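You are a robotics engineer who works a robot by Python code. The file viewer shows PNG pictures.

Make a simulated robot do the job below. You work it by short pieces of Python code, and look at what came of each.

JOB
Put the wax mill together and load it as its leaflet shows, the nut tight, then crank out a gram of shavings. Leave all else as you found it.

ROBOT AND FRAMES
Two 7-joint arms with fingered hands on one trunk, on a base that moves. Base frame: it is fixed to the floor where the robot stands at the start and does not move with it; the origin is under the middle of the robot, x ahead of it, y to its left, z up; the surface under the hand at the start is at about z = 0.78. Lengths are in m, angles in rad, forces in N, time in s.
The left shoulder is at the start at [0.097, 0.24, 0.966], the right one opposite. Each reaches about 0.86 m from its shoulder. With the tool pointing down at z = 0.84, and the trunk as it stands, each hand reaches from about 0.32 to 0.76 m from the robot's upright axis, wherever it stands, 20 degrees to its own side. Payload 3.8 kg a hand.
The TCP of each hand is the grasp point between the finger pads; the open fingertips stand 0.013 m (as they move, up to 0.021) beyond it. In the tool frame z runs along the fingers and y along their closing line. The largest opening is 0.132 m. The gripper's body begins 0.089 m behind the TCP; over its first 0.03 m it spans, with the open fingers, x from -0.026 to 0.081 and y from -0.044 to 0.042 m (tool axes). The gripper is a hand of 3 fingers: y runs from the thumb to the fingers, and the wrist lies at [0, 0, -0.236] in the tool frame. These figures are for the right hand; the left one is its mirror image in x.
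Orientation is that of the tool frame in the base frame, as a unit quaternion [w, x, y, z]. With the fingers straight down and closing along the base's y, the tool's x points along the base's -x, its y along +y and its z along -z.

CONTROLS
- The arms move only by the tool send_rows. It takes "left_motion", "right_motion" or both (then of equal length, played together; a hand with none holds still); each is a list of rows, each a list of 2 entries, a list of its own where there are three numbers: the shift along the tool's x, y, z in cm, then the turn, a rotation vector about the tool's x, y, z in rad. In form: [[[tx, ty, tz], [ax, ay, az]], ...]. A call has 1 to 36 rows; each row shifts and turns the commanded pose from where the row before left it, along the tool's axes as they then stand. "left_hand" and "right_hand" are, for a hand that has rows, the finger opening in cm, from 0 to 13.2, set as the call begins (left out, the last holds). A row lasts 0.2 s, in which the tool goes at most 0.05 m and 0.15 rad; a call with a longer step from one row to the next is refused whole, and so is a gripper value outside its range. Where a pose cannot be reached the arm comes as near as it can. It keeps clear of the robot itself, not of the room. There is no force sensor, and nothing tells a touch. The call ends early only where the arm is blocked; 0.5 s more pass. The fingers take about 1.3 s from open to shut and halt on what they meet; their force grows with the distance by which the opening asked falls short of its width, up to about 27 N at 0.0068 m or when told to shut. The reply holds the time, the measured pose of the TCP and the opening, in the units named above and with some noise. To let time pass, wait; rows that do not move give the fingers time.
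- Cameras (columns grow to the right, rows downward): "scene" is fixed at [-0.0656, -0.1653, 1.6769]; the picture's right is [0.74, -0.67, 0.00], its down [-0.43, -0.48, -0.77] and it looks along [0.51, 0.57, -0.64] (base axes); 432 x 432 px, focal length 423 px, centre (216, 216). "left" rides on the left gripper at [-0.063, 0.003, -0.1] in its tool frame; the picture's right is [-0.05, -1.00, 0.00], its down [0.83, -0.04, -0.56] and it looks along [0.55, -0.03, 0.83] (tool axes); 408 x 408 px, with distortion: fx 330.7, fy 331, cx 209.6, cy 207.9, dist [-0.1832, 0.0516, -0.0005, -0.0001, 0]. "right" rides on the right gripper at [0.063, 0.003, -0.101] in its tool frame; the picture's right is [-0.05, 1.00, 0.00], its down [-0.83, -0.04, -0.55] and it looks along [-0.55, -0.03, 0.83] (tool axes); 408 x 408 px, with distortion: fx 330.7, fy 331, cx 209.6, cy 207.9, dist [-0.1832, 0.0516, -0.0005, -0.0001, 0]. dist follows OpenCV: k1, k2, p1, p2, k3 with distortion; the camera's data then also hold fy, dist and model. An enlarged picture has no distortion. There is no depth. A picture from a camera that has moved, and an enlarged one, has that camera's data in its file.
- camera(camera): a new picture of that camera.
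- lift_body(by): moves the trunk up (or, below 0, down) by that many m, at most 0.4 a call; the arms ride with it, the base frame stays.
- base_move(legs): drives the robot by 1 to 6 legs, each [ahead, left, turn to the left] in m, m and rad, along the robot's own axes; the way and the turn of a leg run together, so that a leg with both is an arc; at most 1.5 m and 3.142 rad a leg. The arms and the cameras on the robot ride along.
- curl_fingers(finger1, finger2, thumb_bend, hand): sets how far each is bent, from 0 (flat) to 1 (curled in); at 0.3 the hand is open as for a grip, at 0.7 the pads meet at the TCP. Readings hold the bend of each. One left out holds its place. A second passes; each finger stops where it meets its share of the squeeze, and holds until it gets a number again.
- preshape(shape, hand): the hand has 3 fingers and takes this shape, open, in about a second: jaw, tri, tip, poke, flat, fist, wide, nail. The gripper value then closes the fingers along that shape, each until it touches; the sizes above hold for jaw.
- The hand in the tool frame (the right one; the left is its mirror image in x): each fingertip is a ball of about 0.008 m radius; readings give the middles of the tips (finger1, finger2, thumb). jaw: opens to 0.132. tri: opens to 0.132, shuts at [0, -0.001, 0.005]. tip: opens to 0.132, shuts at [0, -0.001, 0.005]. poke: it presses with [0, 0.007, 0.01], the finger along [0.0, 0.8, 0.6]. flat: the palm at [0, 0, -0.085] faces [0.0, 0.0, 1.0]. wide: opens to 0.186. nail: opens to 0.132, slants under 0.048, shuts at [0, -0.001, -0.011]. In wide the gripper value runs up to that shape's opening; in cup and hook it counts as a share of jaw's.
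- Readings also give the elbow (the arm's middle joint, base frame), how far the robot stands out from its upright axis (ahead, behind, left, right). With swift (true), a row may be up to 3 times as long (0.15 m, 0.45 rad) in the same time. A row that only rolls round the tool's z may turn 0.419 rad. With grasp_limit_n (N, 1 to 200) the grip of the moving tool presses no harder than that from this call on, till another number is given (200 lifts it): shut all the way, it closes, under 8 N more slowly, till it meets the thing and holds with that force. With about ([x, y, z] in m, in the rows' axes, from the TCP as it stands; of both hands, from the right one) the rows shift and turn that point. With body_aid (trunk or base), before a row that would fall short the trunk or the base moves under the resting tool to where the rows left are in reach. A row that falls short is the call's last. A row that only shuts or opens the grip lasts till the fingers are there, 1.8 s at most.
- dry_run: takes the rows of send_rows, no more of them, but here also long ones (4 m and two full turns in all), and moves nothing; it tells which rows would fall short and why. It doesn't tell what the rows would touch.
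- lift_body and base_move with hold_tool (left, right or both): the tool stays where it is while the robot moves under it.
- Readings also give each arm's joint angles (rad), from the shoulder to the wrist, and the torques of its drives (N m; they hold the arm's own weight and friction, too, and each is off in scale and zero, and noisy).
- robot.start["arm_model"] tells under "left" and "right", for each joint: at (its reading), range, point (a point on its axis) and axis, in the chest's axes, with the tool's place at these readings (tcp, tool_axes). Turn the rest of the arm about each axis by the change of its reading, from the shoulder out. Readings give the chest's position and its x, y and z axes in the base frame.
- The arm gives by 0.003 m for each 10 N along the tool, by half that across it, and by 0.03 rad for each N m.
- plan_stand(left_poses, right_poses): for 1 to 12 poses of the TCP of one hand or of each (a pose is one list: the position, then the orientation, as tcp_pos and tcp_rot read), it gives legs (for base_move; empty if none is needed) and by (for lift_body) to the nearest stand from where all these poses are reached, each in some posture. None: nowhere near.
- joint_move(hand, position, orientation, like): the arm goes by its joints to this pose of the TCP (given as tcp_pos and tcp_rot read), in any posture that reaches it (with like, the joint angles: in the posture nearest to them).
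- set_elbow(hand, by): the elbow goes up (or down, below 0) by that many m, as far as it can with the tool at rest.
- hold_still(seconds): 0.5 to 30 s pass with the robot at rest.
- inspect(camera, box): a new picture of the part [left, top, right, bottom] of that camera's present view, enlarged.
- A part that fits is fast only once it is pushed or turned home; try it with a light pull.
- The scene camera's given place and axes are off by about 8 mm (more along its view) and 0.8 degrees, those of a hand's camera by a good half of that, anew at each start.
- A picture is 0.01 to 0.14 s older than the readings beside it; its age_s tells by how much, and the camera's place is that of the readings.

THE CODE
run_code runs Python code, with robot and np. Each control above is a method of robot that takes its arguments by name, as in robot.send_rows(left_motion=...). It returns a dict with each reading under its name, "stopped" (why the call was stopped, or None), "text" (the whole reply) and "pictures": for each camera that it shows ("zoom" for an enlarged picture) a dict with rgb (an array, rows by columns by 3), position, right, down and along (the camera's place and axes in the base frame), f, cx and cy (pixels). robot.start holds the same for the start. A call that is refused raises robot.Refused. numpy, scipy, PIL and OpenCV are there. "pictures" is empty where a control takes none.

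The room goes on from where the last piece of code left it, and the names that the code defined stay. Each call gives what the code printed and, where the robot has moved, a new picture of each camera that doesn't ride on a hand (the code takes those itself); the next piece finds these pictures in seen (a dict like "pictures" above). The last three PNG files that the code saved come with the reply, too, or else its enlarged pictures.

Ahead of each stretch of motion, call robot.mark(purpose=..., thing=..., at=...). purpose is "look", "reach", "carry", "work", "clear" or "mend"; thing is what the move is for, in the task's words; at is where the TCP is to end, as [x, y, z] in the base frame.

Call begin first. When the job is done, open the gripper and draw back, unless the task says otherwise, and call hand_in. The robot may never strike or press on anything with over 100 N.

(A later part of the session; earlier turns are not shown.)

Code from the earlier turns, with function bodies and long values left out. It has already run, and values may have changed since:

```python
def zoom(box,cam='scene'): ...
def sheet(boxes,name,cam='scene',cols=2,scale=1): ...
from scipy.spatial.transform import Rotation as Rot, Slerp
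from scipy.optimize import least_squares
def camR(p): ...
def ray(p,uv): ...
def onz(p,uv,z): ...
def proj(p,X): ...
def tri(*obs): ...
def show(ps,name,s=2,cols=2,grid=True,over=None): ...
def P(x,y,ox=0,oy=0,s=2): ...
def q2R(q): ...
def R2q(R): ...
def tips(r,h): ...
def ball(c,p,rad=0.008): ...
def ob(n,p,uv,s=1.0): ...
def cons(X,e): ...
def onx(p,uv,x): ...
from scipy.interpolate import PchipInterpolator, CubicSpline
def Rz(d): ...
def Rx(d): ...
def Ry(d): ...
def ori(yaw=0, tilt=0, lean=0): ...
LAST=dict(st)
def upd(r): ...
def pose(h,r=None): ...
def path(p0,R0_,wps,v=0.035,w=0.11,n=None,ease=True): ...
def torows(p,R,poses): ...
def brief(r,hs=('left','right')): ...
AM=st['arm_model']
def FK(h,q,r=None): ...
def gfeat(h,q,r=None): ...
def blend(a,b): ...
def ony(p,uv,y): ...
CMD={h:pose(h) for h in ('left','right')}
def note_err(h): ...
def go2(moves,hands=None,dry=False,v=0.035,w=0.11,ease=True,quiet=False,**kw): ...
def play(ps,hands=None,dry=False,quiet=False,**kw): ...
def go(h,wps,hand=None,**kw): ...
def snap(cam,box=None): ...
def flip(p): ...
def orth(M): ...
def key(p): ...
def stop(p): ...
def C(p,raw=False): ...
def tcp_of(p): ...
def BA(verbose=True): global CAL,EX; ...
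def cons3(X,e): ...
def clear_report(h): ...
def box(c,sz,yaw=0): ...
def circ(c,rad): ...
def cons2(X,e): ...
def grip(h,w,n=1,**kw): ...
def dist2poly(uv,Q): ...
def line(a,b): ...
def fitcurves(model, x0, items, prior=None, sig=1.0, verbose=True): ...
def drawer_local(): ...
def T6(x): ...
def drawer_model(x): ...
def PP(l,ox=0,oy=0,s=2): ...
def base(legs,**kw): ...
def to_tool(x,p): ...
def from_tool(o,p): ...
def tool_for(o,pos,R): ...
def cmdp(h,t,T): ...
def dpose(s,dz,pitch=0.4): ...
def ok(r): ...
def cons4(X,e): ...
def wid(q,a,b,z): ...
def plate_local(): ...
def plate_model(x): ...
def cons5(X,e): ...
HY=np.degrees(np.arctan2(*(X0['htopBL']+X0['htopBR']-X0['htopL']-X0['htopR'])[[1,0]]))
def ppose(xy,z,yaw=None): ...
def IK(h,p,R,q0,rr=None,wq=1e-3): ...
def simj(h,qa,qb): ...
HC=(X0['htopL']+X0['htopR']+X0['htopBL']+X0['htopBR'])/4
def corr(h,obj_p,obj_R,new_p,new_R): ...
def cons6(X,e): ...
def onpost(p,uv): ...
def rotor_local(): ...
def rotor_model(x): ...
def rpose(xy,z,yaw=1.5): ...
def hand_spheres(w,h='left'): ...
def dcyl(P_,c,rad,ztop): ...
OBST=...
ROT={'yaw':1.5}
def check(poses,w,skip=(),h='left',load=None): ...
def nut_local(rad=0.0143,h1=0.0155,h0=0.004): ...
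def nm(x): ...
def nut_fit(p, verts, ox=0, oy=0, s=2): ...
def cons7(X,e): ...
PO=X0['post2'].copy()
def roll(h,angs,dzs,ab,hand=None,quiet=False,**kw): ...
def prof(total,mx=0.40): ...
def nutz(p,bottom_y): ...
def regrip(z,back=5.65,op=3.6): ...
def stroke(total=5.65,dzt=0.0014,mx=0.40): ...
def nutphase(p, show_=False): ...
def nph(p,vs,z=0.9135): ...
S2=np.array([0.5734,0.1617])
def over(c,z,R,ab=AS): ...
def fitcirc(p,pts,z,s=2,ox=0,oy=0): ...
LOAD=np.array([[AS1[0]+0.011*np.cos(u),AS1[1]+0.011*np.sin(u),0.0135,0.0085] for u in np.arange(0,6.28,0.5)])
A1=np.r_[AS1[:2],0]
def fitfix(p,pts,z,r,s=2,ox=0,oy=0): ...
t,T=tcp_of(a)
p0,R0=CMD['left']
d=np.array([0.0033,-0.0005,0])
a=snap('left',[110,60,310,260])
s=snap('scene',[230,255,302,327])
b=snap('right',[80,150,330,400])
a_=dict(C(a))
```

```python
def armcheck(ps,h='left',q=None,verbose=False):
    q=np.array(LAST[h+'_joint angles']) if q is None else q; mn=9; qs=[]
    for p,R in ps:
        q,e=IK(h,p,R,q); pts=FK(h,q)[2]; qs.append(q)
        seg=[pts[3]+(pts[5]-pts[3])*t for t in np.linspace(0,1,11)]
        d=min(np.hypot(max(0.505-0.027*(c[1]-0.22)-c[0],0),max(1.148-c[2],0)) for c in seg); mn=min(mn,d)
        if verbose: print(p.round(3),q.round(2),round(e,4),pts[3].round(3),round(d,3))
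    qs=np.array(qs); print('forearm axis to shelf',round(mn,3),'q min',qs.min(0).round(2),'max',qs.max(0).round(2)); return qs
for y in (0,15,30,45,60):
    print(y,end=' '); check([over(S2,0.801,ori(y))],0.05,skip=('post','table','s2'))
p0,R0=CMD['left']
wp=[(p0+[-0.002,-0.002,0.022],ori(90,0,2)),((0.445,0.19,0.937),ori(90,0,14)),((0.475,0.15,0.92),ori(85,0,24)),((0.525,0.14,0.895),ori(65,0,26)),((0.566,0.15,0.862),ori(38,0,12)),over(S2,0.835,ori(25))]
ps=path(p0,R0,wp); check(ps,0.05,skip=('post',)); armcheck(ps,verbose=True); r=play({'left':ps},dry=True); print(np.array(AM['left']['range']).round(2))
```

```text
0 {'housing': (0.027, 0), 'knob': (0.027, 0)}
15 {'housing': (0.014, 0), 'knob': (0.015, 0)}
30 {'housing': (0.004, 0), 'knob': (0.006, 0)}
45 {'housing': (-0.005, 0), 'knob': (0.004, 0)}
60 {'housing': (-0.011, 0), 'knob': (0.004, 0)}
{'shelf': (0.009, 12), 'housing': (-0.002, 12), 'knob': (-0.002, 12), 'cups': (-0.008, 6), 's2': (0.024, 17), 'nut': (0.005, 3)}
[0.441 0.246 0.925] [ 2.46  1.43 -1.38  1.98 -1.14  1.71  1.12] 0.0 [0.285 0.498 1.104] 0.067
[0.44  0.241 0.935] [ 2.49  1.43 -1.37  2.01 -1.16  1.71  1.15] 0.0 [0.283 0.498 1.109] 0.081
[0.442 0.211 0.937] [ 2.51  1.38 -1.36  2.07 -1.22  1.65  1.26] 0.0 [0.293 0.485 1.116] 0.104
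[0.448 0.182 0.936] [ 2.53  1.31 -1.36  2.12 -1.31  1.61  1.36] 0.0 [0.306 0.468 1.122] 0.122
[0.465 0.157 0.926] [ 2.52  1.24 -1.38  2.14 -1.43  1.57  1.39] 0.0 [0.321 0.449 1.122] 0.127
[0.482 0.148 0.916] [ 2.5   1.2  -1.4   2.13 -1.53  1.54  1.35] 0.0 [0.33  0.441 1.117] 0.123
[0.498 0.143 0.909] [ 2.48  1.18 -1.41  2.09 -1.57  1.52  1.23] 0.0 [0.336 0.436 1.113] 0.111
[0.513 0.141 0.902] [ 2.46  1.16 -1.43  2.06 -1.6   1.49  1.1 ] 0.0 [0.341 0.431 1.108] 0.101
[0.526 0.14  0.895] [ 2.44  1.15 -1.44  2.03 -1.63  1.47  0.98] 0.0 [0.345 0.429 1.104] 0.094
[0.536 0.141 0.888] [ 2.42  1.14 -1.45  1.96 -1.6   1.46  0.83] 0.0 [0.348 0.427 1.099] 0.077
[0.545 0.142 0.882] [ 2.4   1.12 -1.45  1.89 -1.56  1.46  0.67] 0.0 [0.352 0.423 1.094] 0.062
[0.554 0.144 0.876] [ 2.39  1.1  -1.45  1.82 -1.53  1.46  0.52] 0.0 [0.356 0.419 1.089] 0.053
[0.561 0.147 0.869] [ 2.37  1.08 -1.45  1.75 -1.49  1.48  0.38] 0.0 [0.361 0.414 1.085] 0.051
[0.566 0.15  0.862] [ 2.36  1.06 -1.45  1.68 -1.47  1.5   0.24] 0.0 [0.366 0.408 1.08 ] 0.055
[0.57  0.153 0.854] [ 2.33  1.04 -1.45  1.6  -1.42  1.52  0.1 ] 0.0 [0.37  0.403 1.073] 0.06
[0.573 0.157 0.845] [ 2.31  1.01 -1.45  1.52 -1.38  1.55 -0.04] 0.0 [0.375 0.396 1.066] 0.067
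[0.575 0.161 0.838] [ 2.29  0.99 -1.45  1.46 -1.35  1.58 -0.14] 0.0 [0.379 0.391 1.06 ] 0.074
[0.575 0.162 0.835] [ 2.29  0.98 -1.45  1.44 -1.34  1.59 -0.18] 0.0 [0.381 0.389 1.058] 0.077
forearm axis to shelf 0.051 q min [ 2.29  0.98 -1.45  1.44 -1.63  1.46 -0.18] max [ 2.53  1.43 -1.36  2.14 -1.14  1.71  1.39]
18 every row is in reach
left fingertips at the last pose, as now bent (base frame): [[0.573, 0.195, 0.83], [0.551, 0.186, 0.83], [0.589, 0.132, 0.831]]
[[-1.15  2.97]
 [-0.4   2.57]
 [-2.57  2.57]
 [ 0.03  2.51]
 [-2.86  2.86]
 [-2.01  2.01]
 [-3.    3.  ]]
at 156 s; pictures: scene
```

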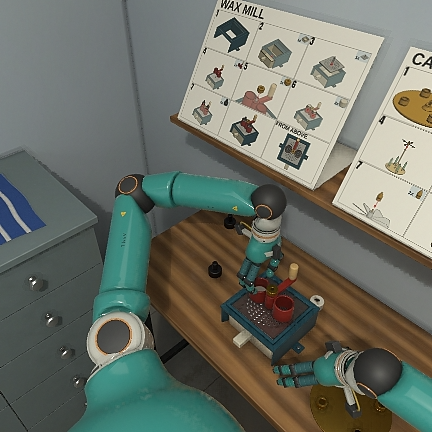

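```python
def dbox(Q,lo,hi): return np.linalg.norm(np.maximum(np.maximum(np.array(lo)-Q,Q-np.array(hi)),0),axis=1)
def dists(p,T,S,skip=(),yawr=None):
    Q=p+S[:,:3]@T.T; rr=S[:,3]; L=(Q[:,:2]-HC[:2])@Rz(HY)[:2,:2]; a=np.radians(ROT['yaw'] if yawr is None else yawr); u=np.array([np.cos(a),np.sin(a)]);v=np.array([-u[1],u[0]]);c=PO[:2]
    La=(Q[:,:2]-c)@np.array([u,v]).T
    d={'shelf':np.hypot(np.maximum(0.505-0.027*(Q[:,1]-0.22)-Q[:,0],0),np.maximum(1.148-Q[:,2],0)),'wall':0.707-0.027*(Q[:,1]-0.25)-Q[:,0],
       'housing':np.linalg.norm(np.c_[np.maximum(np.abs(L)-0.085,0),np.maximum(Q[:,2]-0.855,0)],axis=1),'knob':dcyl(Q,c+0.074*u,0.011,0.939),
       'cups':np.minimum(dcyl(Q,c+0.037*v,0.0235,0.897),dcyl(Q,c-0.037*v,0.0235,0.897)),
       'arm':dbox(np.c_[La,Q[:,2]],(0,-0.009,0.88),(0.083,0.009,0.897)),
       'kit':dbox(Q,(0.50,-0.2,0.7),(0.70,0.06,0.84)),'rhand':dbox(Q,(0.29,-0.1,0.86),(0.46,0.075,1.0)),
       'bracket':np.hypot(np.maximum(np.abs(Q[:,1]-0.565)-0.008,0),np.maximum((1.065+(0.70-Q[:,0])*0.6-Q[:,2])*0.857,0))}
    for k,o in OBST.items(): d[k]=dcyl(Q,*o)
    return {k:x-rr for k,x in d.items() if k not in skip}
def par2(x): return x[:3],Rx_(x[5])@ori(x[3],0,x[4])
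def Rx_(d): return Rot.from_rotvec([np.radians(d),0,0]).as_matrix()
def optpath(init,w,load=None,skip=(),margin=0.016,K=9):
    S=hand_spheres(w); S=S if load is None else np.vstack([S,load])
    init=np.array(init,float); sc=np.array([1,1,1,0.0035,0.0035,0.0035])
    t=np.r_[0,np.cumsum(np.linalg.norm(np.diff(init*sc,axis=0),axis=1))]; X=PchipInterpolator(t,init)(np.linspace(0,t[-1],K))
    def full(z): return np.vstack([X[0],z.reshape(-1,6)/sc,X[-1]])
    def f(z):
        Y=full(z); D=PchipInterpolator(np.arange(K),Y)(np.arange(0.5,K-1,0.5)); out=[]
        for x in D:
            dd=dists(*par2(x),S,skip); out+=[6*max(margin+(0.006 if k=='shelf' else 0)-v.min(),0) for k,v in dd.items()]
        return np.r_[out,0.25*np.diff(Y*sc,axis=0).ravel(),0.5*np.diff(Y*sc,2,axis=0).ravel()]
    s=least_squares(f,(X[1:-1]*sc).ravel(),diff_step=1e-4,x_scale=0.01,max_nfev=40); return full(s.x)
def check2(ps,w,load=None,skip=()):
    S=hand_spheres(w); S=S if load is None else np.vstack([S,load]); out={}
    for i,(p,T) in enumerate(ps):
        for k,v in dists(p,T,S,skip).items():
            if k not in out or v.min()<out[k][0]: out[k]=(round(float(v.min()),3),i)
    print({k:v for k,v in out.items() if v[0]<0.03})
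import time; t0=time.time()
init=[(0.439,0.244,0.936,90,2,0),(0.445,0.19,0.945,90,14,0),(0.475,0.14,0.935,85,24,0),(0.53,0.125,0.91,65,28,0),(0.572,0.14,0.87,30,12,0),(0.575,0.162,0.835,8,0,0)]
Y=optpath(init,0.05,skip=('s2',)); print(Y.round(3),time.time()-t0)
wp=[par2(x) for x in Y[:-1]]+[over(S2,0.835,ori(8),A1*0.8)]
ps=path(p0,R0,wp); check2(ps,0.05); armcheck(ps); r=play({'left':ps},dry=True)
```

```text
[[ 0.439  0.244  0.936 90.     2.     0.   ]
 [ 0.447  0.208  0.949 81.137  8.778  2.107]
 [ 0.473  0.177  0.949 72.156 14.978  4.142]
 [ 0.507  0.151  0.935 62.691 20.448  5.863]
 [ 0.541  0.134  0.914 52.44  24.384  7.213]
 [ 0.567  0.128  0.889 41.201 25.628  7.937]
 [ 0.582  0.134  0.867 29.707 21.406  6.9  ]
 [ 0.582  0.147  0.85  18.741 11.83   3.904]
 [ 0.575  0.162  0.835  8.    -0.     0.   ]] 10.25579047203064
{'shelf': (0.02, 11), 'housing': (0.016, 12), 'knob': (0.015, 3), 'cups': (0.015, 0), 'arm': (0.016, 14), 'rhand': (0.015, 8), 's2': (0.024, 18), 'nut': (0.016, 4)}
forearm axis to shelf 0.061 q min [ 2.28  0.98 -1.5   1.43 -1.68  1.52 -0.48] max [ 2.54  1.43 -1.35  2.01 -1.14  1.73  1.12]
19 every row is in reach
left fingertips at the last pose, as now bent (base frame): [[0.584, 0.195, 0.83], [0.56, 0.193, 0.83], [0.581, 0.13, 0.831]]
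at 156 s; pictures: scene
```

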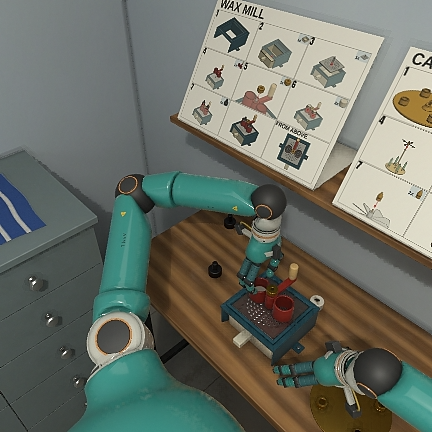

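```python
robot.mark(purpose='reach',thing='wax slug',at=[0.5734,0.1617,0.801])
r=play({'left':ps},{'left':5.2})
a=snap('left'); a2=snap('left',[130,100,270,240])
show([C(a),C(a2)],'a.png',s=2,over=[circ(np.r_[S2,0.8006],0.018)])
```

```text
t 160.0 stopped None
  left [0.5758 0.1621 0.8337] z [ 0.  0. -1.] x [-0.9896 -0.1437 -0.    ] w 0.0514 el [0.3785, 0.3874, 1.05] 
    q [2.26, 0.974, -1.417, 1.426, -1.361, 1.606, -0.475] tau [17.08, 2.06, 6.24, -1.87, 0.07, 0.07, 0.05]
    err [-0.0005 -0.0004 -0.0013  0.001   0.      0.0046] tau resid [ 0.6 -1.6 -0.4 -0.6  0.1  0.1  0. ]
at 160 s; pictures: scene, a.png
```

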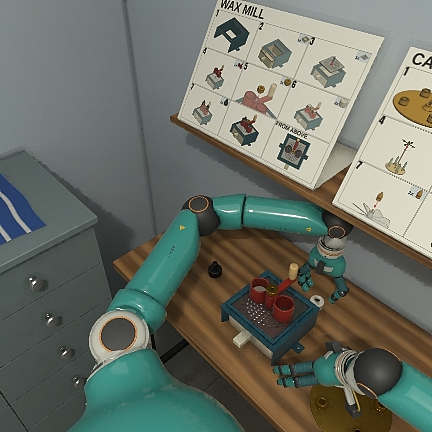

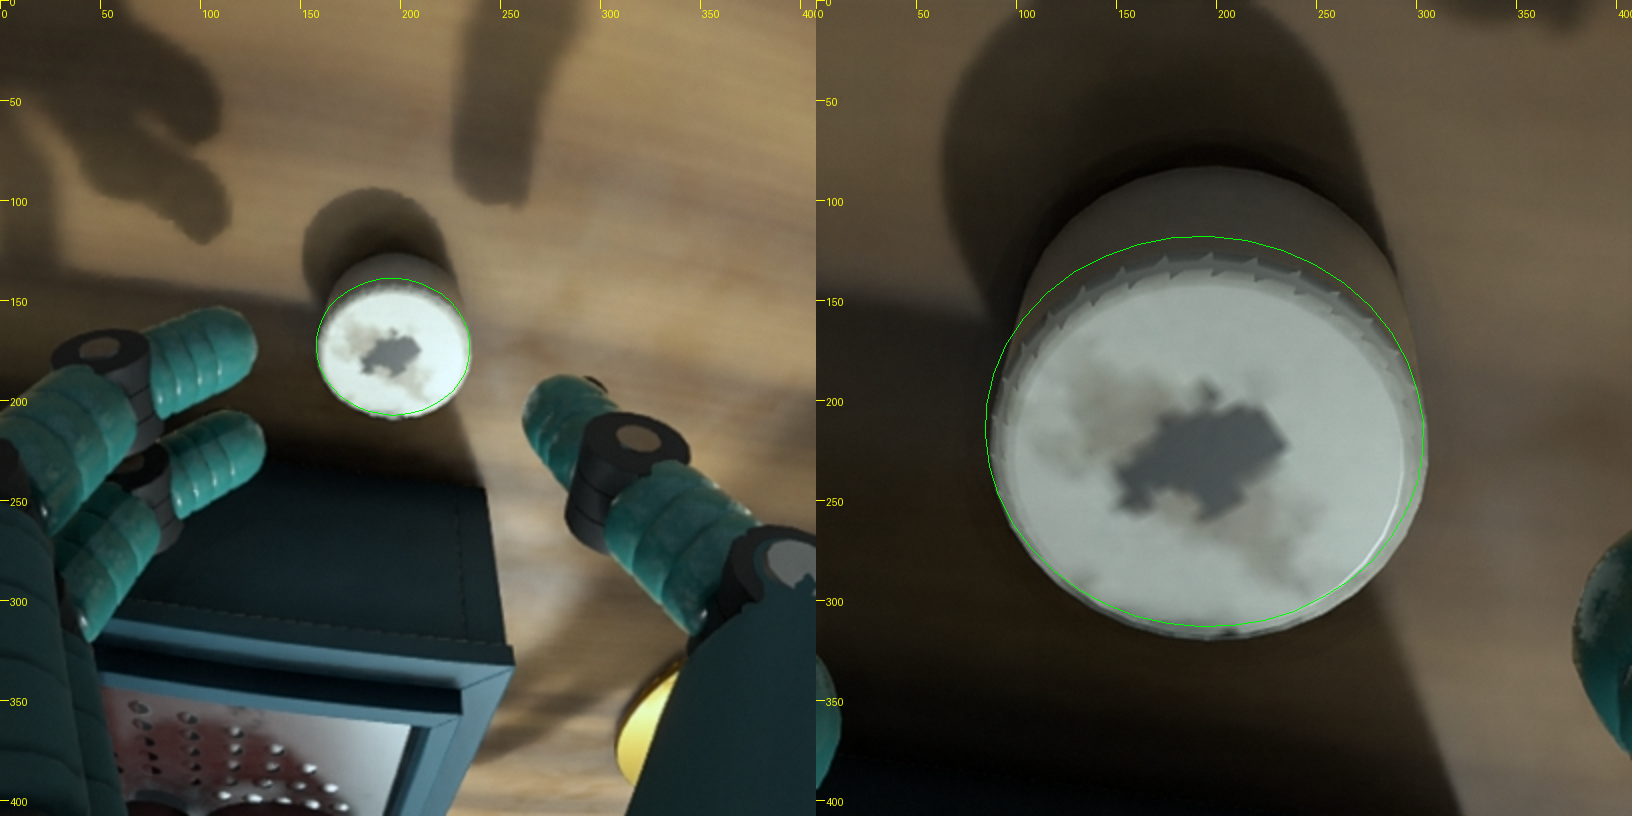

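```python
S2=np.array([0.5723,0.1613])
robot.mark(purpose='reach',thing='wax slug',at=[0.5745,0.161,0.801])
go('left',[over(S2,0.8018,ori(8),A1*0.8)],v=0.015)
r=grip('left',0.0,grasp_limit_n=8)
print(LAST['left_fingertips'],LAST['left_grip_width'])
a=snap('left',[130,115,270,255])
show([C(a)],'a.png',s=2)
CR=np.array([0.4410,0.1697])
init=[(0.575,0.162,0.832,8,0,0),(0.582,0.135,0.867,28,20,6),(0.55,0.13,0.91,50,25,7),(0.49,0.155,0.935,72,15,4),(0.4412,0.1665,0.930,90,0,0)]
OB2=OBST.pop('s2')
init[-1]=(CR[0]+0.0003,CR[1]+0.0033,0.936,90,0,0)
Y=optpath(init,0.031,load=LOAD,K=8); print(Y.round(3))
p0,R0=CMD['left']
wp=[par2(x) for x in Y]+[over(CR,0.925,ori(90),A1)]
ps=path(p0,R0,wp); check2(ps,0.031,LOAD); armcheck(ps); r=play({'left':ps},dry=True)
```

```text
t 161.4 stopped None
  left [0.5755 0.1623 0.8011] z [-0.0001  0.002  -1.    ] x [-0.9896 -0.1437 -0.0001] w 0.0514 el [0.3823, 0.3905, 1.0379] 
    q [2.208, 0.97, -1.429, 1.456, -1.398, 1.55, -0.457] tau [16.73, 2.66, 6.35, -2.29, 0.01, -0.04, -0.01]
    err [ 0.0003  0.0002 -0.0007  0.003   0.0001  0.0046] tau resid [ 0.2 -1.2 -0.4 -1.2  0.  -0.  -0. ]
t 162.9 stopped None
  left [0.5755 0.1621 0.8012] z [ 0.  0. -1.] x [-0.9896 -0.1437 -0.    ] w 0.0287 el [0.3823, 0.3905, 1.0379] 
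    q [2.208, 0.97, -1.429, 1.456, -1.398, 1.55, -0.457] tau [17.17, 3.16, 6.14, -2.24, 0.01, 0.02, 0.0]
    err [ 0.0003 -0.     -0.0006  0.001   0.      0.0046] tau resid [ 0.7 -0.7 -0.6 -1.2  0.   0.   0. ]
[[-0.0123, 0.021, 0.0047], [0.0122, 0.0251, 0.0056], [0.0005, -0.0232, 0.0047]] 0.0287
[[ 0.575  0.162  0.832  8.     0.     0.   ]
 [ 0.58   0.148  0.85  18.802 12.123  3.739]
 [ 0.578  0.138  0.868 30.054 21.57   6.507]
 [ 0.56   0.132  0.889 42.294 24.785  7.142]
 [ 0.536  0.135  0.91  54.718 22.117  5.955]
 [ 0.507  0.143  0.929 66.836 16.029  4.097]
 [ 0.474  0.154  0.939 78.624  8.273  2.145]
 [ 0.441  0.173  0.936 90.     0.     0.   ]]
{'shelf': (0.02, 7), 'housing': (0.015, 7), 'knob': (0.016, 8), 'cups': (0.006, 18), 'arm': (0.013, 18), 'rhand': (0.016, 11), 'nut': (0.003, 18)}
forearm axis to shelf 0.062 q min [ 2.23  0.97 -1.45  1.44 -1.68  1.54 -0.47] max [ 2.48  1.22 -1.33  1.91 -1.12  1.73  1.27]
19 every row is in reach
left fingertips at the last pose, as now bent (base frame): [[0.42, 0.186, 0.919], [0.416, 0.162, 0.918], [0.464, 0.174, 0.92]]
at 163 s; pictures: scene, a.png
```

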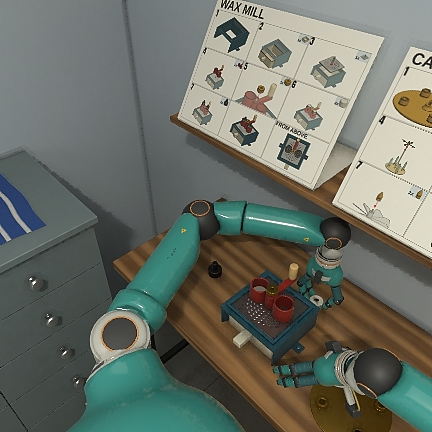

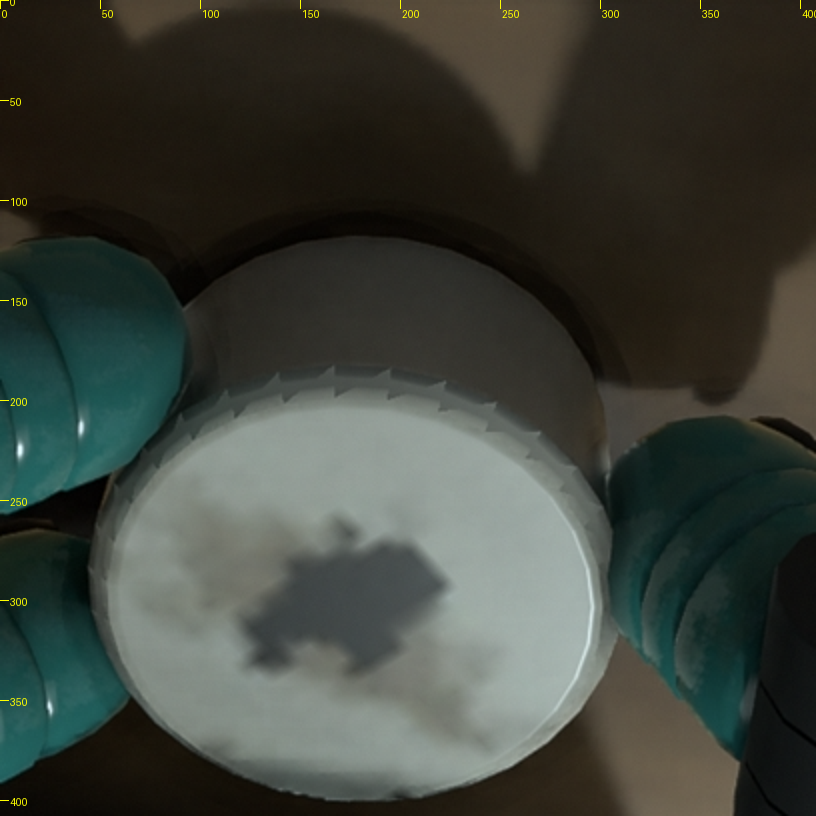

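```python
c,rr=fitcirc(a,[(90,570),(125,475),(200,405),(290,372),(380,368),(470,392),(550,445),(600,520),(615,620)],0.7991)
t,T=tcp_of(a); A2=T.T@(np.r_[c,0.8006]-t); print(c,rr,A2); A2[2]=0
wp=[par2(x) for x in Y[:-1]]+[over(CR,0.936,ori(90),A2),over(CR,0.925,ori(90),A2)]
ps=path(p0,R0,wp); check2(ps,0.031,LOAD)
robot.mark(purpose='carry',thing='wax slug',at=[0.4415,0.174,0.912])
r=play({'left':ps})
a=snap('left',[130,115,270,255]); b=snap('right',[168,258,258,348])
a_=dict(C(a)); a_['rgb']=np.clip(a['rgb'].astype(float)*1.5,0,255).astype(np.uint8)
show([a_,C(b)],'a.png',s=2,cols=2)
```

```text
[0.5703 0.1629] 0.017937853230617508 [0.005  0.0013 0.0007]
{'shelf': (0.02, 7), 'housing': (0.015, 7), 'knob': (0.016, 8), 'cups': (0.006, 18), 'arm': (0.012, 18), 'rhand': (0.016, 11), 'nut': (0.001, 18)}
t 167.1 stopped None
  left [0.4409 0.1738 0.9243] z [-0.0042 -0.0014 -1.    ] x [ 0.0028 -1.      0.0014] w 0.0276 el [0.3269, 0.4445, 1.1117] 
    q [2.477, 1.225, -1.377, 1.911, -1.122, 1.689, 1.262] tau [13.44, 0.2, 5.85, -3.21, -0.03, -0.03, -0.05]
    err [-0.0017 -0.0016 -0.0007 -0.0004  0.0042  0.0028] tau resid [ 0.9 -1.4 -0.2 -0.7 -0.  -0.  -0. ]
at 167 s; pictures: scene, a.png
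```

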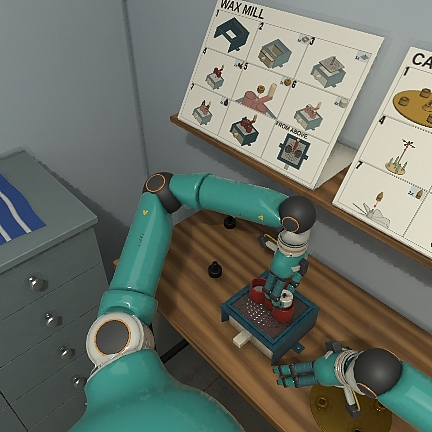

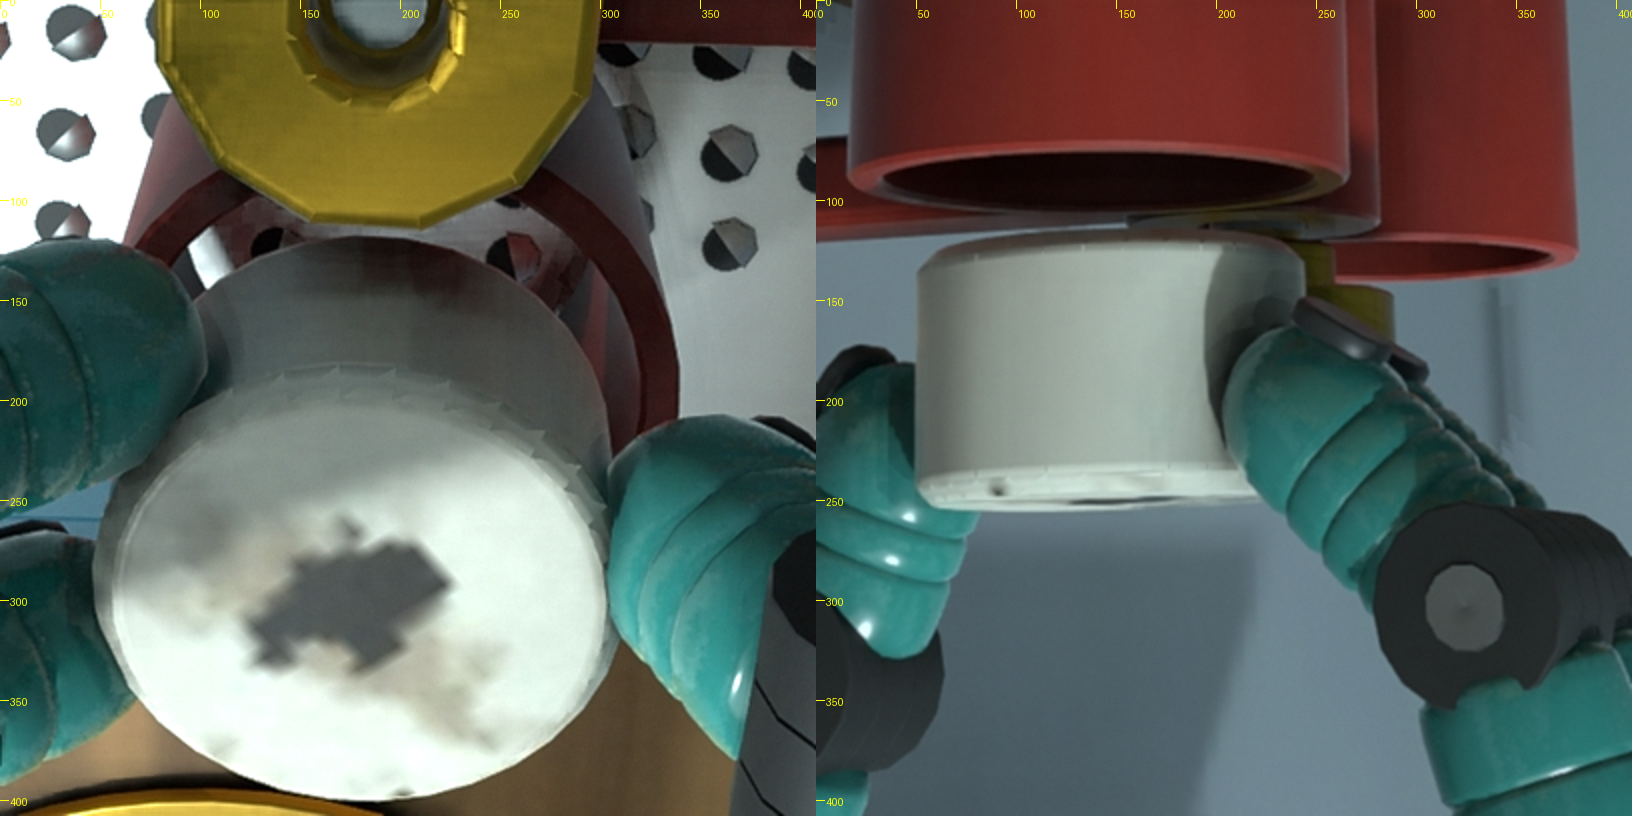

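```python
print('cup in',fitfix(a,[(172,265),(205,220),(245,188),(525,192),(575,230),(615,280),(640,345),(641,410)],0.8965,0.0205))
print('cup out',fitfix(a,[(135,245),(175,200),(218,170),(545,168),(605,218),(650,280),(675,345),(678,405)],0.896,0.0232))
print('slug bottom',fitfix(a,[(200,296),(250,262),(310,242),(380,236),(460,250),(530,290),(580,350)],0.8965+0.0076+0.0015,0.0179))
print('slug top',fitfix(a,[(94,580),(125,480),(200,405),(290,370),(380,366),(470,390),(550,442),(600,515)],0.8965+0.0076+0.0185,0.0179))
print('right cam: cup centre',(848+1349)/2,'slug',(917+1305)/2,'px/mm',(1349-848)/46.4)
```

```text
cup in (array([0.4415, 0.1699]), 'free', array([0.4417, 0.1706]), np.float64(0.02))
cup out (array([0.4415, 0.1694]), 'free', array([0.4414, 0.1692]), np.float64(0.0234))
slug bottom (array([0.4406, 0.1702]), 'free', array([0.4407, 0.1706]), np.float64(0.0176))
slug top (array([0.4403, 0.1689]), 'free', array([0.4402, 0.1692]), np.float64(0.0177))
right cam: cup centre 1098.5 slug 1111.0 px/mm 10.797413793103448
at 167 s; pictures: none, as the robot has not moved
```

```python
p0,R0=CMD['left']
robot.mark(purpose='carry',thing='wax slug',at=[0.442,0.174,0.912])
d=np.array([0.0012,-0.0002,0])
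play({'left':[(p0+d*0.7+[0,0,-0.002],R0),(p0+d+[0,0,-0.006],R0),(p0+d+[0,0,-0.0105],R0),(p0+d+[0,0,-0.0128],R0)]})
a=snap('left',[130,115,270,255]); b=snap('right',[168,258,258,348])
a_=dict(C(a)); a_['rgb']=np.clip(a['rgb'].astype(float)*1.5,0,255).astype(np.uint8)
show([a_,C(b)],'a.png',s=2,cols=2)
```

```text
t 168.2 stopped None
  left [0.4444 0.1763 0.9124] z [-0.0028 -0.     -1.    ] x [ 0.0028 -1.     -0.    ] w 0.0276 el [0.3269, 0.447, 1.1081] 
    q [2.454, 1.227, -1.384, 1.927, -1.145, 1.667, 1.26] tau [13.31, 1.56, 5.86, -2.83, 0.01, -0.08, -0.07]
    err [0.0006 0.0011 0.0002 0.001  0.0028 0.0028] tau resid [ 0.7 -0.2 -0.3 -0.4  0.  -0.1 -0.1]
at 168 s; pictures: scene, a.png
```

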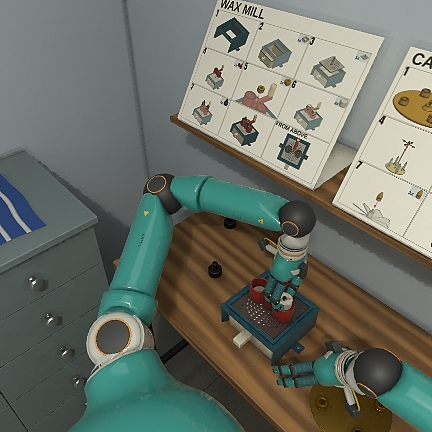

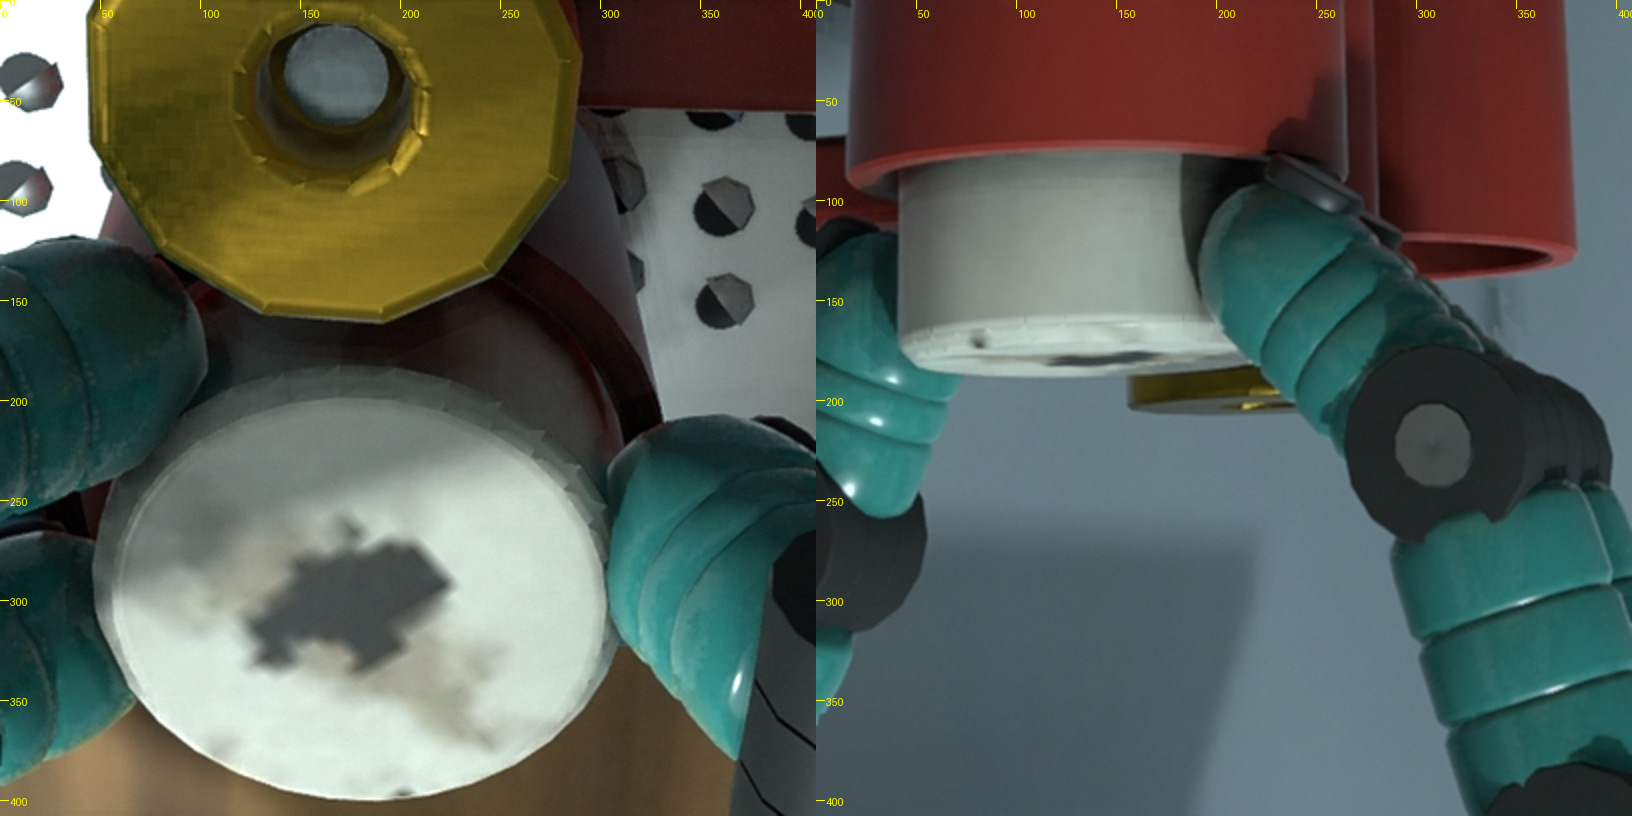

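```python
robot.mark(purpose='clear',thing='wax slug',at=[0.442,0.174,0.912])
grip('left',4.6,quiet=True,grasp_limit_n=200)
a=snap('left',[110,60,310,260]); s=snap('scene',[235,260,307,332]); w=snap('scene',[185,205,257,290]); 
a_=dict(C(a)); a_['rgb']=np.clip(a['rgb'].astype(float)*1.3,0,255).astype(np.uint8)
w_=dict(C(w)); w_['rgb']=np.clip(w['rgb'].astype(float)*2,0,255).astype(np.uint8)
W1=np.array([0.4494,0.4197]); W2=np.array([0.6168,0.539])
show([a_,s,w_],'a.png',s=1.5,cols=3,over=[circ(np.r_[W,z],r_) for W in (W1,W2) for z,r_ in ((0.8245,0.007),(0.8025,0.018),(0.7804,0.018))]); print(LAST['left_grip_width'])
```

```text
0.0449
at 169 s; pictures: scene, a.png
```

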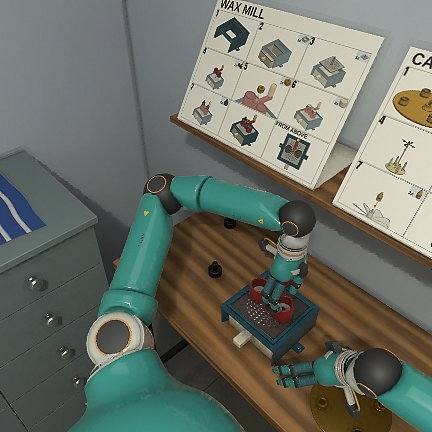

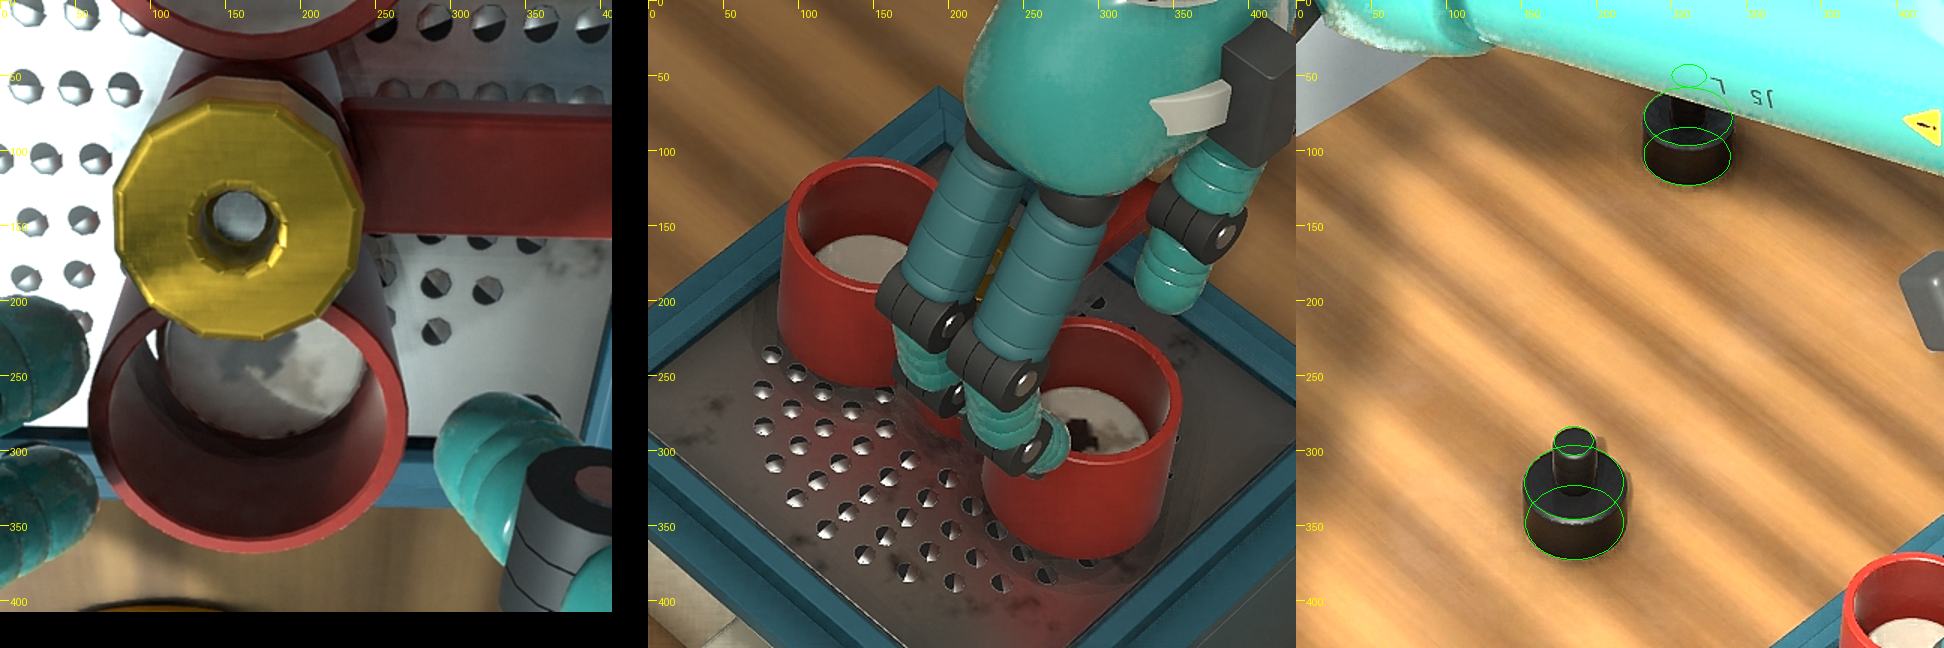

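```python
AW=np.array([0.001,0.001,0])
p0,R0=CMD['left']
wp=[(p0+[-0.002,0,0.022],ori(90)),((0.438,0.215,0.945),ori(90)),((0.440,0.30,0.932),ori(90,0,2)),((0.446,0.39,0.885),ori(90,0,2)),over(W1,0.858,ori(90),AW)]
ps=path(p0,R0,wp); check2(ps,0.045); armcheck(ps); r=play({'left':ps},dry=True); assert ok(r)
robot.mark(purpose='reach',thing='weight',at=[0.4494,0.4197,0.823])
r=play({'left':ps},{'left':3.4})
a=snap('left',[120,80,280,240]); s=snap('scene',[180,235,252,307])
a_=dict(C(a)); a_['rgb']=np.clip(a['rgb'].astype(float)*1.5,0,255).astype(np.uint8)
show([a_,C(s)],'a.png',s=2,over=[circ(np.r_[W1,z],r_) for z,r_ in ((0.8245,0.0075),(0.8015,0.0188),(0.7804,0.0188))])
```

```text
{'shelf': (0.021, 0), 'knob': (0.018, 2), 'cups': (0.014, 0), 'arm': (0.023, 0), 'w1': (0.022, 10), 'nut': (0.011, 0)}
forearm axis to shelf 0.063 q min [ 2.26  1.23 -1.47  1.9  -1.28  1.63  0.6 ] max [ 2.5   1.81 -1.35  1.98 -1.1   1.76  1.26]
11 every row is in reach
left fingertips at the last pose, as now bent (base frame): [[0.419, 0.433, 0.852], [0.419, 0.409, 0.851], [0.482, 0.422, 0.853]]
t 172.1 stopped None
  left [0.4507 0.4214 0.857 ] z [ 0.0014 -0.0014 -1.    ] x [ 0.0014 -1.      0.0014] w 0.0332 el [0.1889, 0.5663, 1.0659] 
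    q [2.189, 1.808, -1.403, 1.906, -1.286, 1.632, 0.6] tau [8.15, 1.51, 5.99, -2.42, -0.06, -0.09, -0.05]
    err [-0.      0.     -0.001  -0.0004 -0.0014  0.0014] tau resid [-0.4 -0.3 -0.5 -0.8 -0.1 -0.1 -0. ]
at 172 s; pictures: scene, a.png
```

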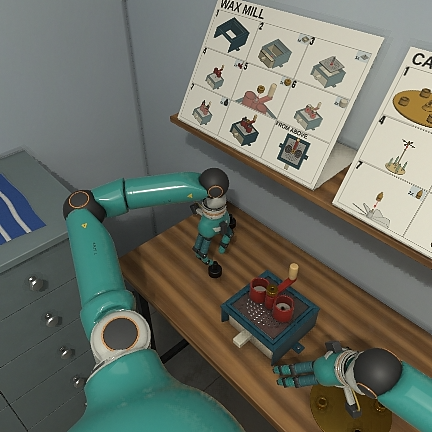

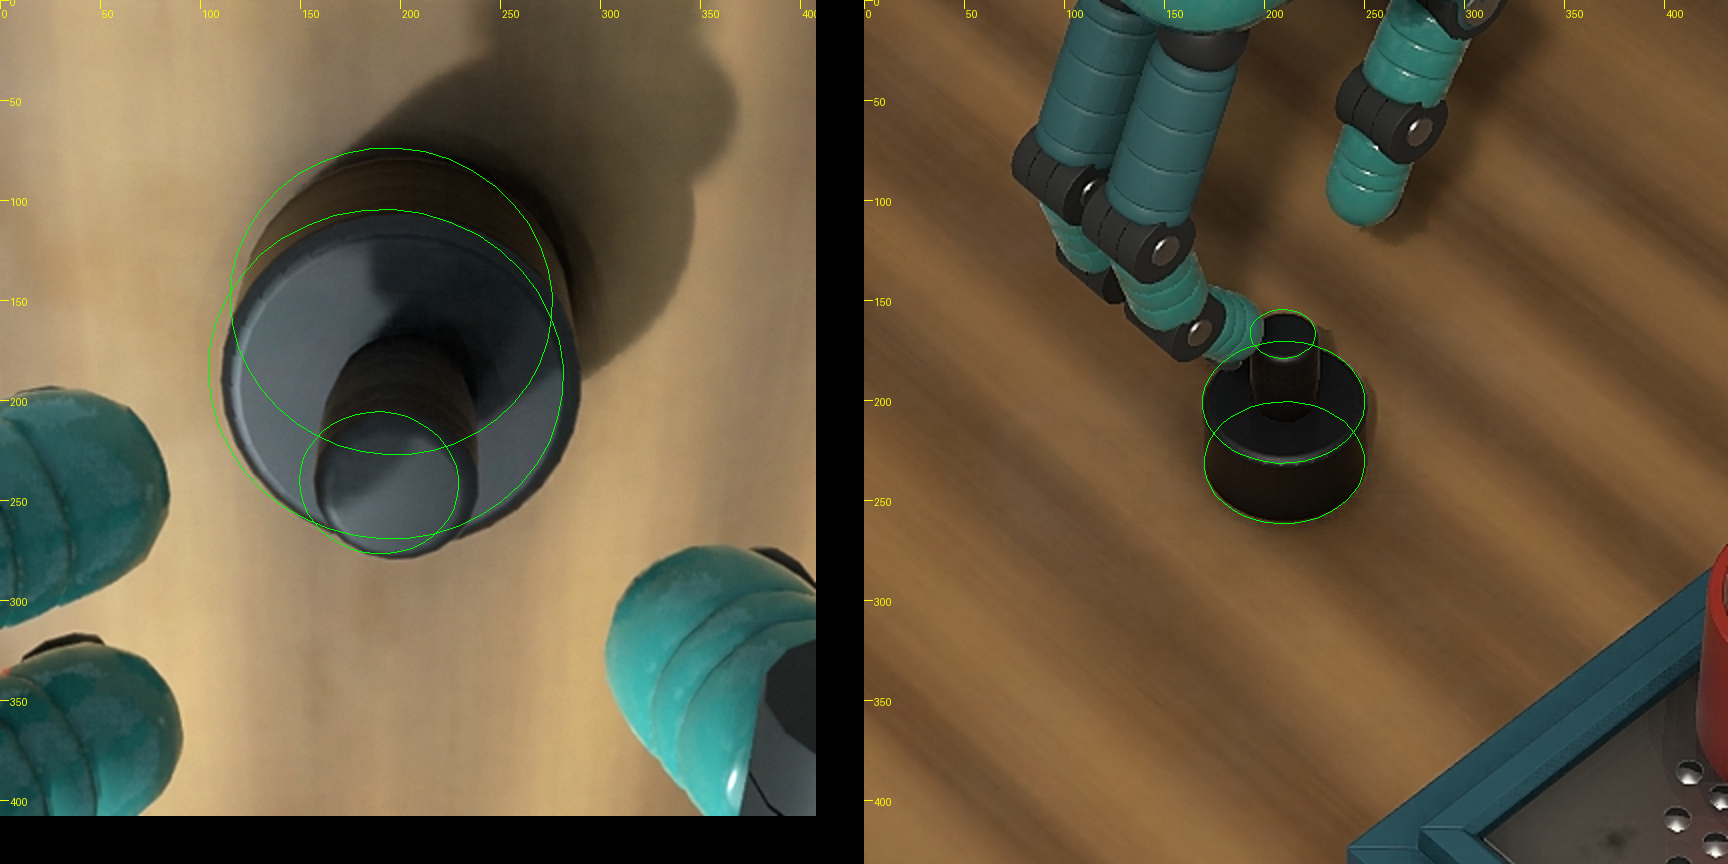

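```python
W1=np.array([0.4509,0.4193])
robot.mark(purpose='reach',thing='weight',at=[0.4519,0.4203,0.8225])
go('left',[over(W1,0.8228,ori(90),AW)],v=0.016)
r=grip('left',0.0,grasp_limit_n=15)
print(LAST['left_fingertips'],LAST['left_grip_width'])
a=snap('left',[130,115,270,255]); s=snap('scene',[180,235,252,307])
a_=dict(C(a)); a_['rgb']=np.clip(a['rgb'].astype(float)*1.5,0,255).astype(np.uint8)
show([a_,C(s)],'a.png',s=2,over=[circ(np.r_[W1,z],r_) for z,r_ in ((0.8245,0.0075),(0.8015,0.019),(0.7804,0.019))])
```

```text
t 173.4 stopped None
  left [0.4515 0.4207 0.8212] z [ 0.0014 -0.0014 -1.    ] x [ 0.0014 -1.      0.0014] w 0.0332 el [0.1915, 0.5679, 1.0606] 
    q [2.117, 1.805, -1.431, 1.932, -1.325, 1.536, 0.606] tau [9.05, 1.61, 6.48, -1.88, 0.01, 0.13, 0.06]
    err [-0.0007 -0.0003 -0.0016 -0.0004 -0.0014  0.0014] tau resid [ 0.5 -1.1 -0.  -0.4  0.   0.1  0.1]
t 174.9 stopped None
  left [0.4514 0.4207 0.8216] z [ 0.0014 -0.0014 -1.    ] x [ 0.0014 -1.      0.0014] w 0.0074 el [0.1915, 0.5679, 1.0606] 
    q [2.119, 1.803, -1.429, 1.932, -1.325, 1.538, 0.606] tau [8.52, 1.79, 6.35, -2.18, 0.0, -0.21, -0.05]
    err [-0.0008 -0.0003 -0.0012 -0.0004 -0.0014  0.0014] tau resid [-0.1 -0.8 -0.2 -0.7  0.  -0.2 -0. ]
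[[-0.0116, 0.0091, 0.0055], [0.0123, 0.0135, 0.0054], [0.0003, -0.0131, 0.0037]] 0.0074
at 175 s; pictures: scene, a.png
```

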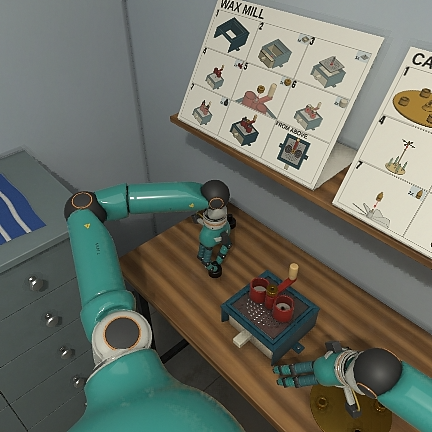

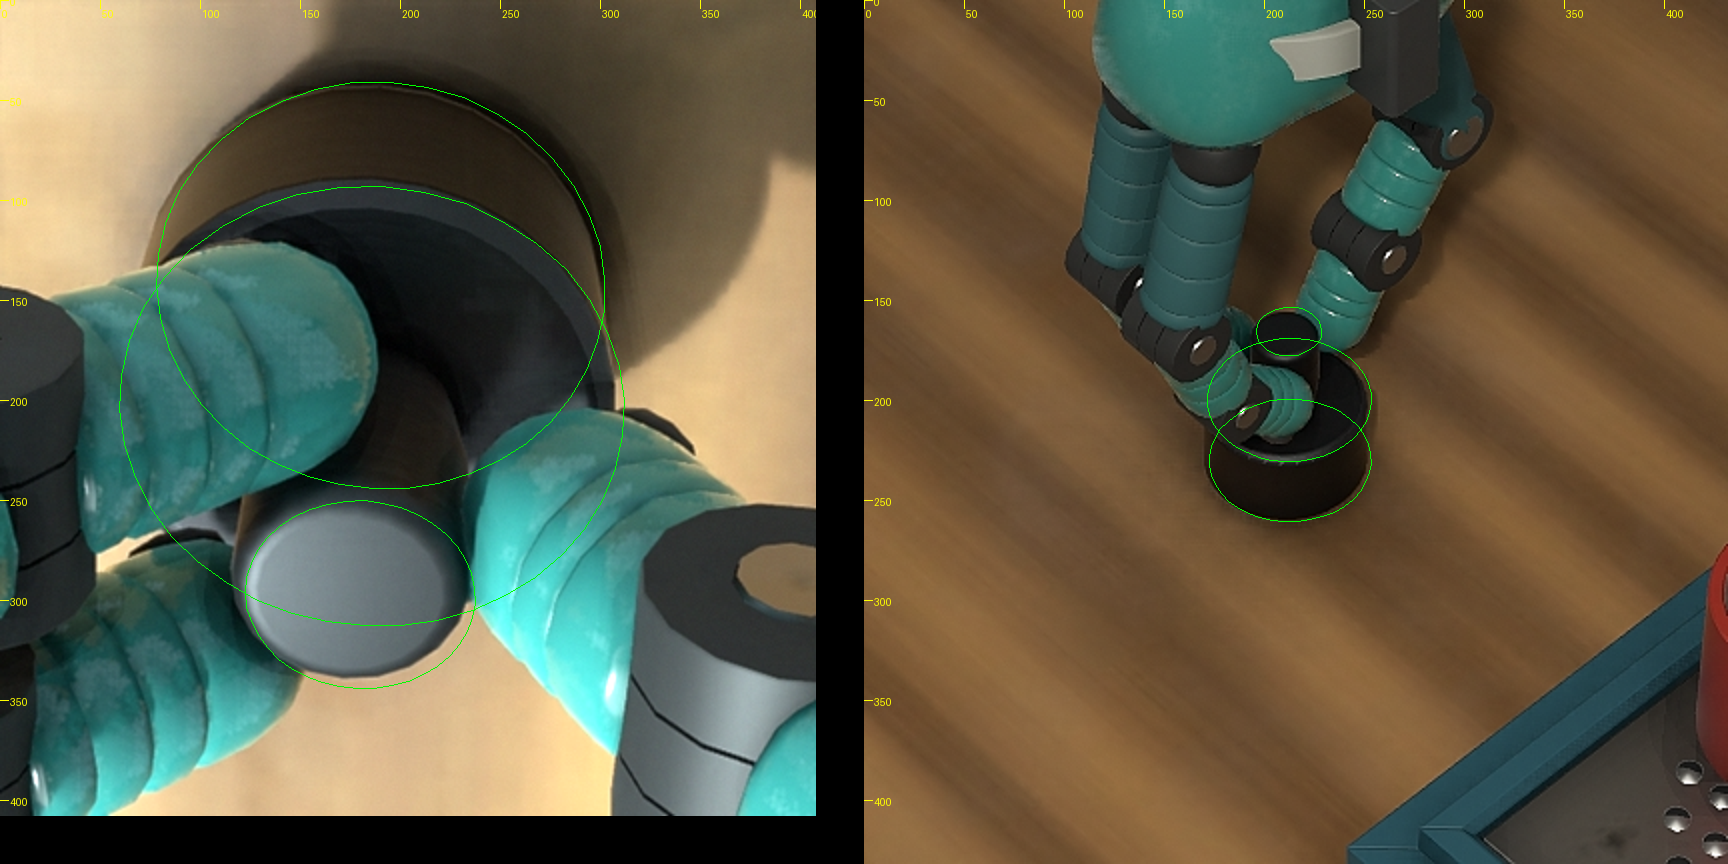

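```python
t,T=tcp_of(a); A3=T.T@(np.r_[W1+[-0.0006,0.0004],0.8245]-t); print(A3); A3[2]=0
LW=np.array([[A3[0]+0.011*np.cos(u),A3[1]+0.011*np.sin(u),z,0.0085] for u in np.arange(0,6.28,0.5) for z in (0.028,0.0335)])
CR=np.array([0.4413,0.1697]); OBST.pop('w1')
p0,R0=CMD['left']
wp=[(p0+[-0.001,-0.002,0.035],ori(90)),((0.442,0.365,0.925),ori(90)),((0.438,0.28,0.968),ori(90)),((0.438,0.205,0.972),ori(90)),over(CR,0.963,ori(90),A3),over(CR,0.948,ori(90),A3)]
ps=path(p0,R0,wp,v=0.03); check2(ps,0.008,LW); armcheck(ps); r=play({'left':ps},dry=True); assert ok(r)
robot.mark(purpose='carry',thing='weight',at=[0.4425,0.1717,0.914])
r=play({'left':ps})
a=snap('left',[130,95,270,235]); b=snap('right',[168,258,258,348])
a_=dict(C(a)); a_['rgb']=np.clip(a['rgb'].astype(float)*1.5,0,255).astype(np.uint8)
show([a_,C(b)],'a.png',s=2,cols=2)
```

```text
[ 0.001   0.0014 -0.0027]
{'shelf': (0.014, 3), 'cups': (0.009, 13), 'arm': (0.015, 13), 'nut': (0.003, 13)}
forearm axis to shelf 0.056 q min [ 2.13  1.2  -1.42  1.83 -1.31  1.56  0.6 ] max [ 2.5   1.8  -1.26  1.92 -1.08  1.87  1.27]
14 every row is in reach
left fingertips at the last pose, as now bent (base frame): [[0.434, 0.183, 0.941], [0.43, 0.159, 0.942], [0.456, 0.172, 0.943]]
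t 178.2 stopped None
  left [0.4421 0.1724 0.9473] z [ 0.0014  0.0014 -1.    ] x [ 0.0014 -1.     -0.0014] w 0.0039 el [0.3289, 0.4441, 1.1232] 
    q [2.505, 1.208, -1.353, 1.869, -1.101, 1.733, 1.255] tau [14.38, 0.86, 6.9, -3.34, 0.11, 0.07, -0.06]
    err [-0.0009  0.001  -0.0007  0.0024 -0.0014  0.0014] tau resid [ 1.8 -0.7  0.9 -0.8  0.1  0.1 -0.1]
at 178 s; pictures: scene, a.png
```

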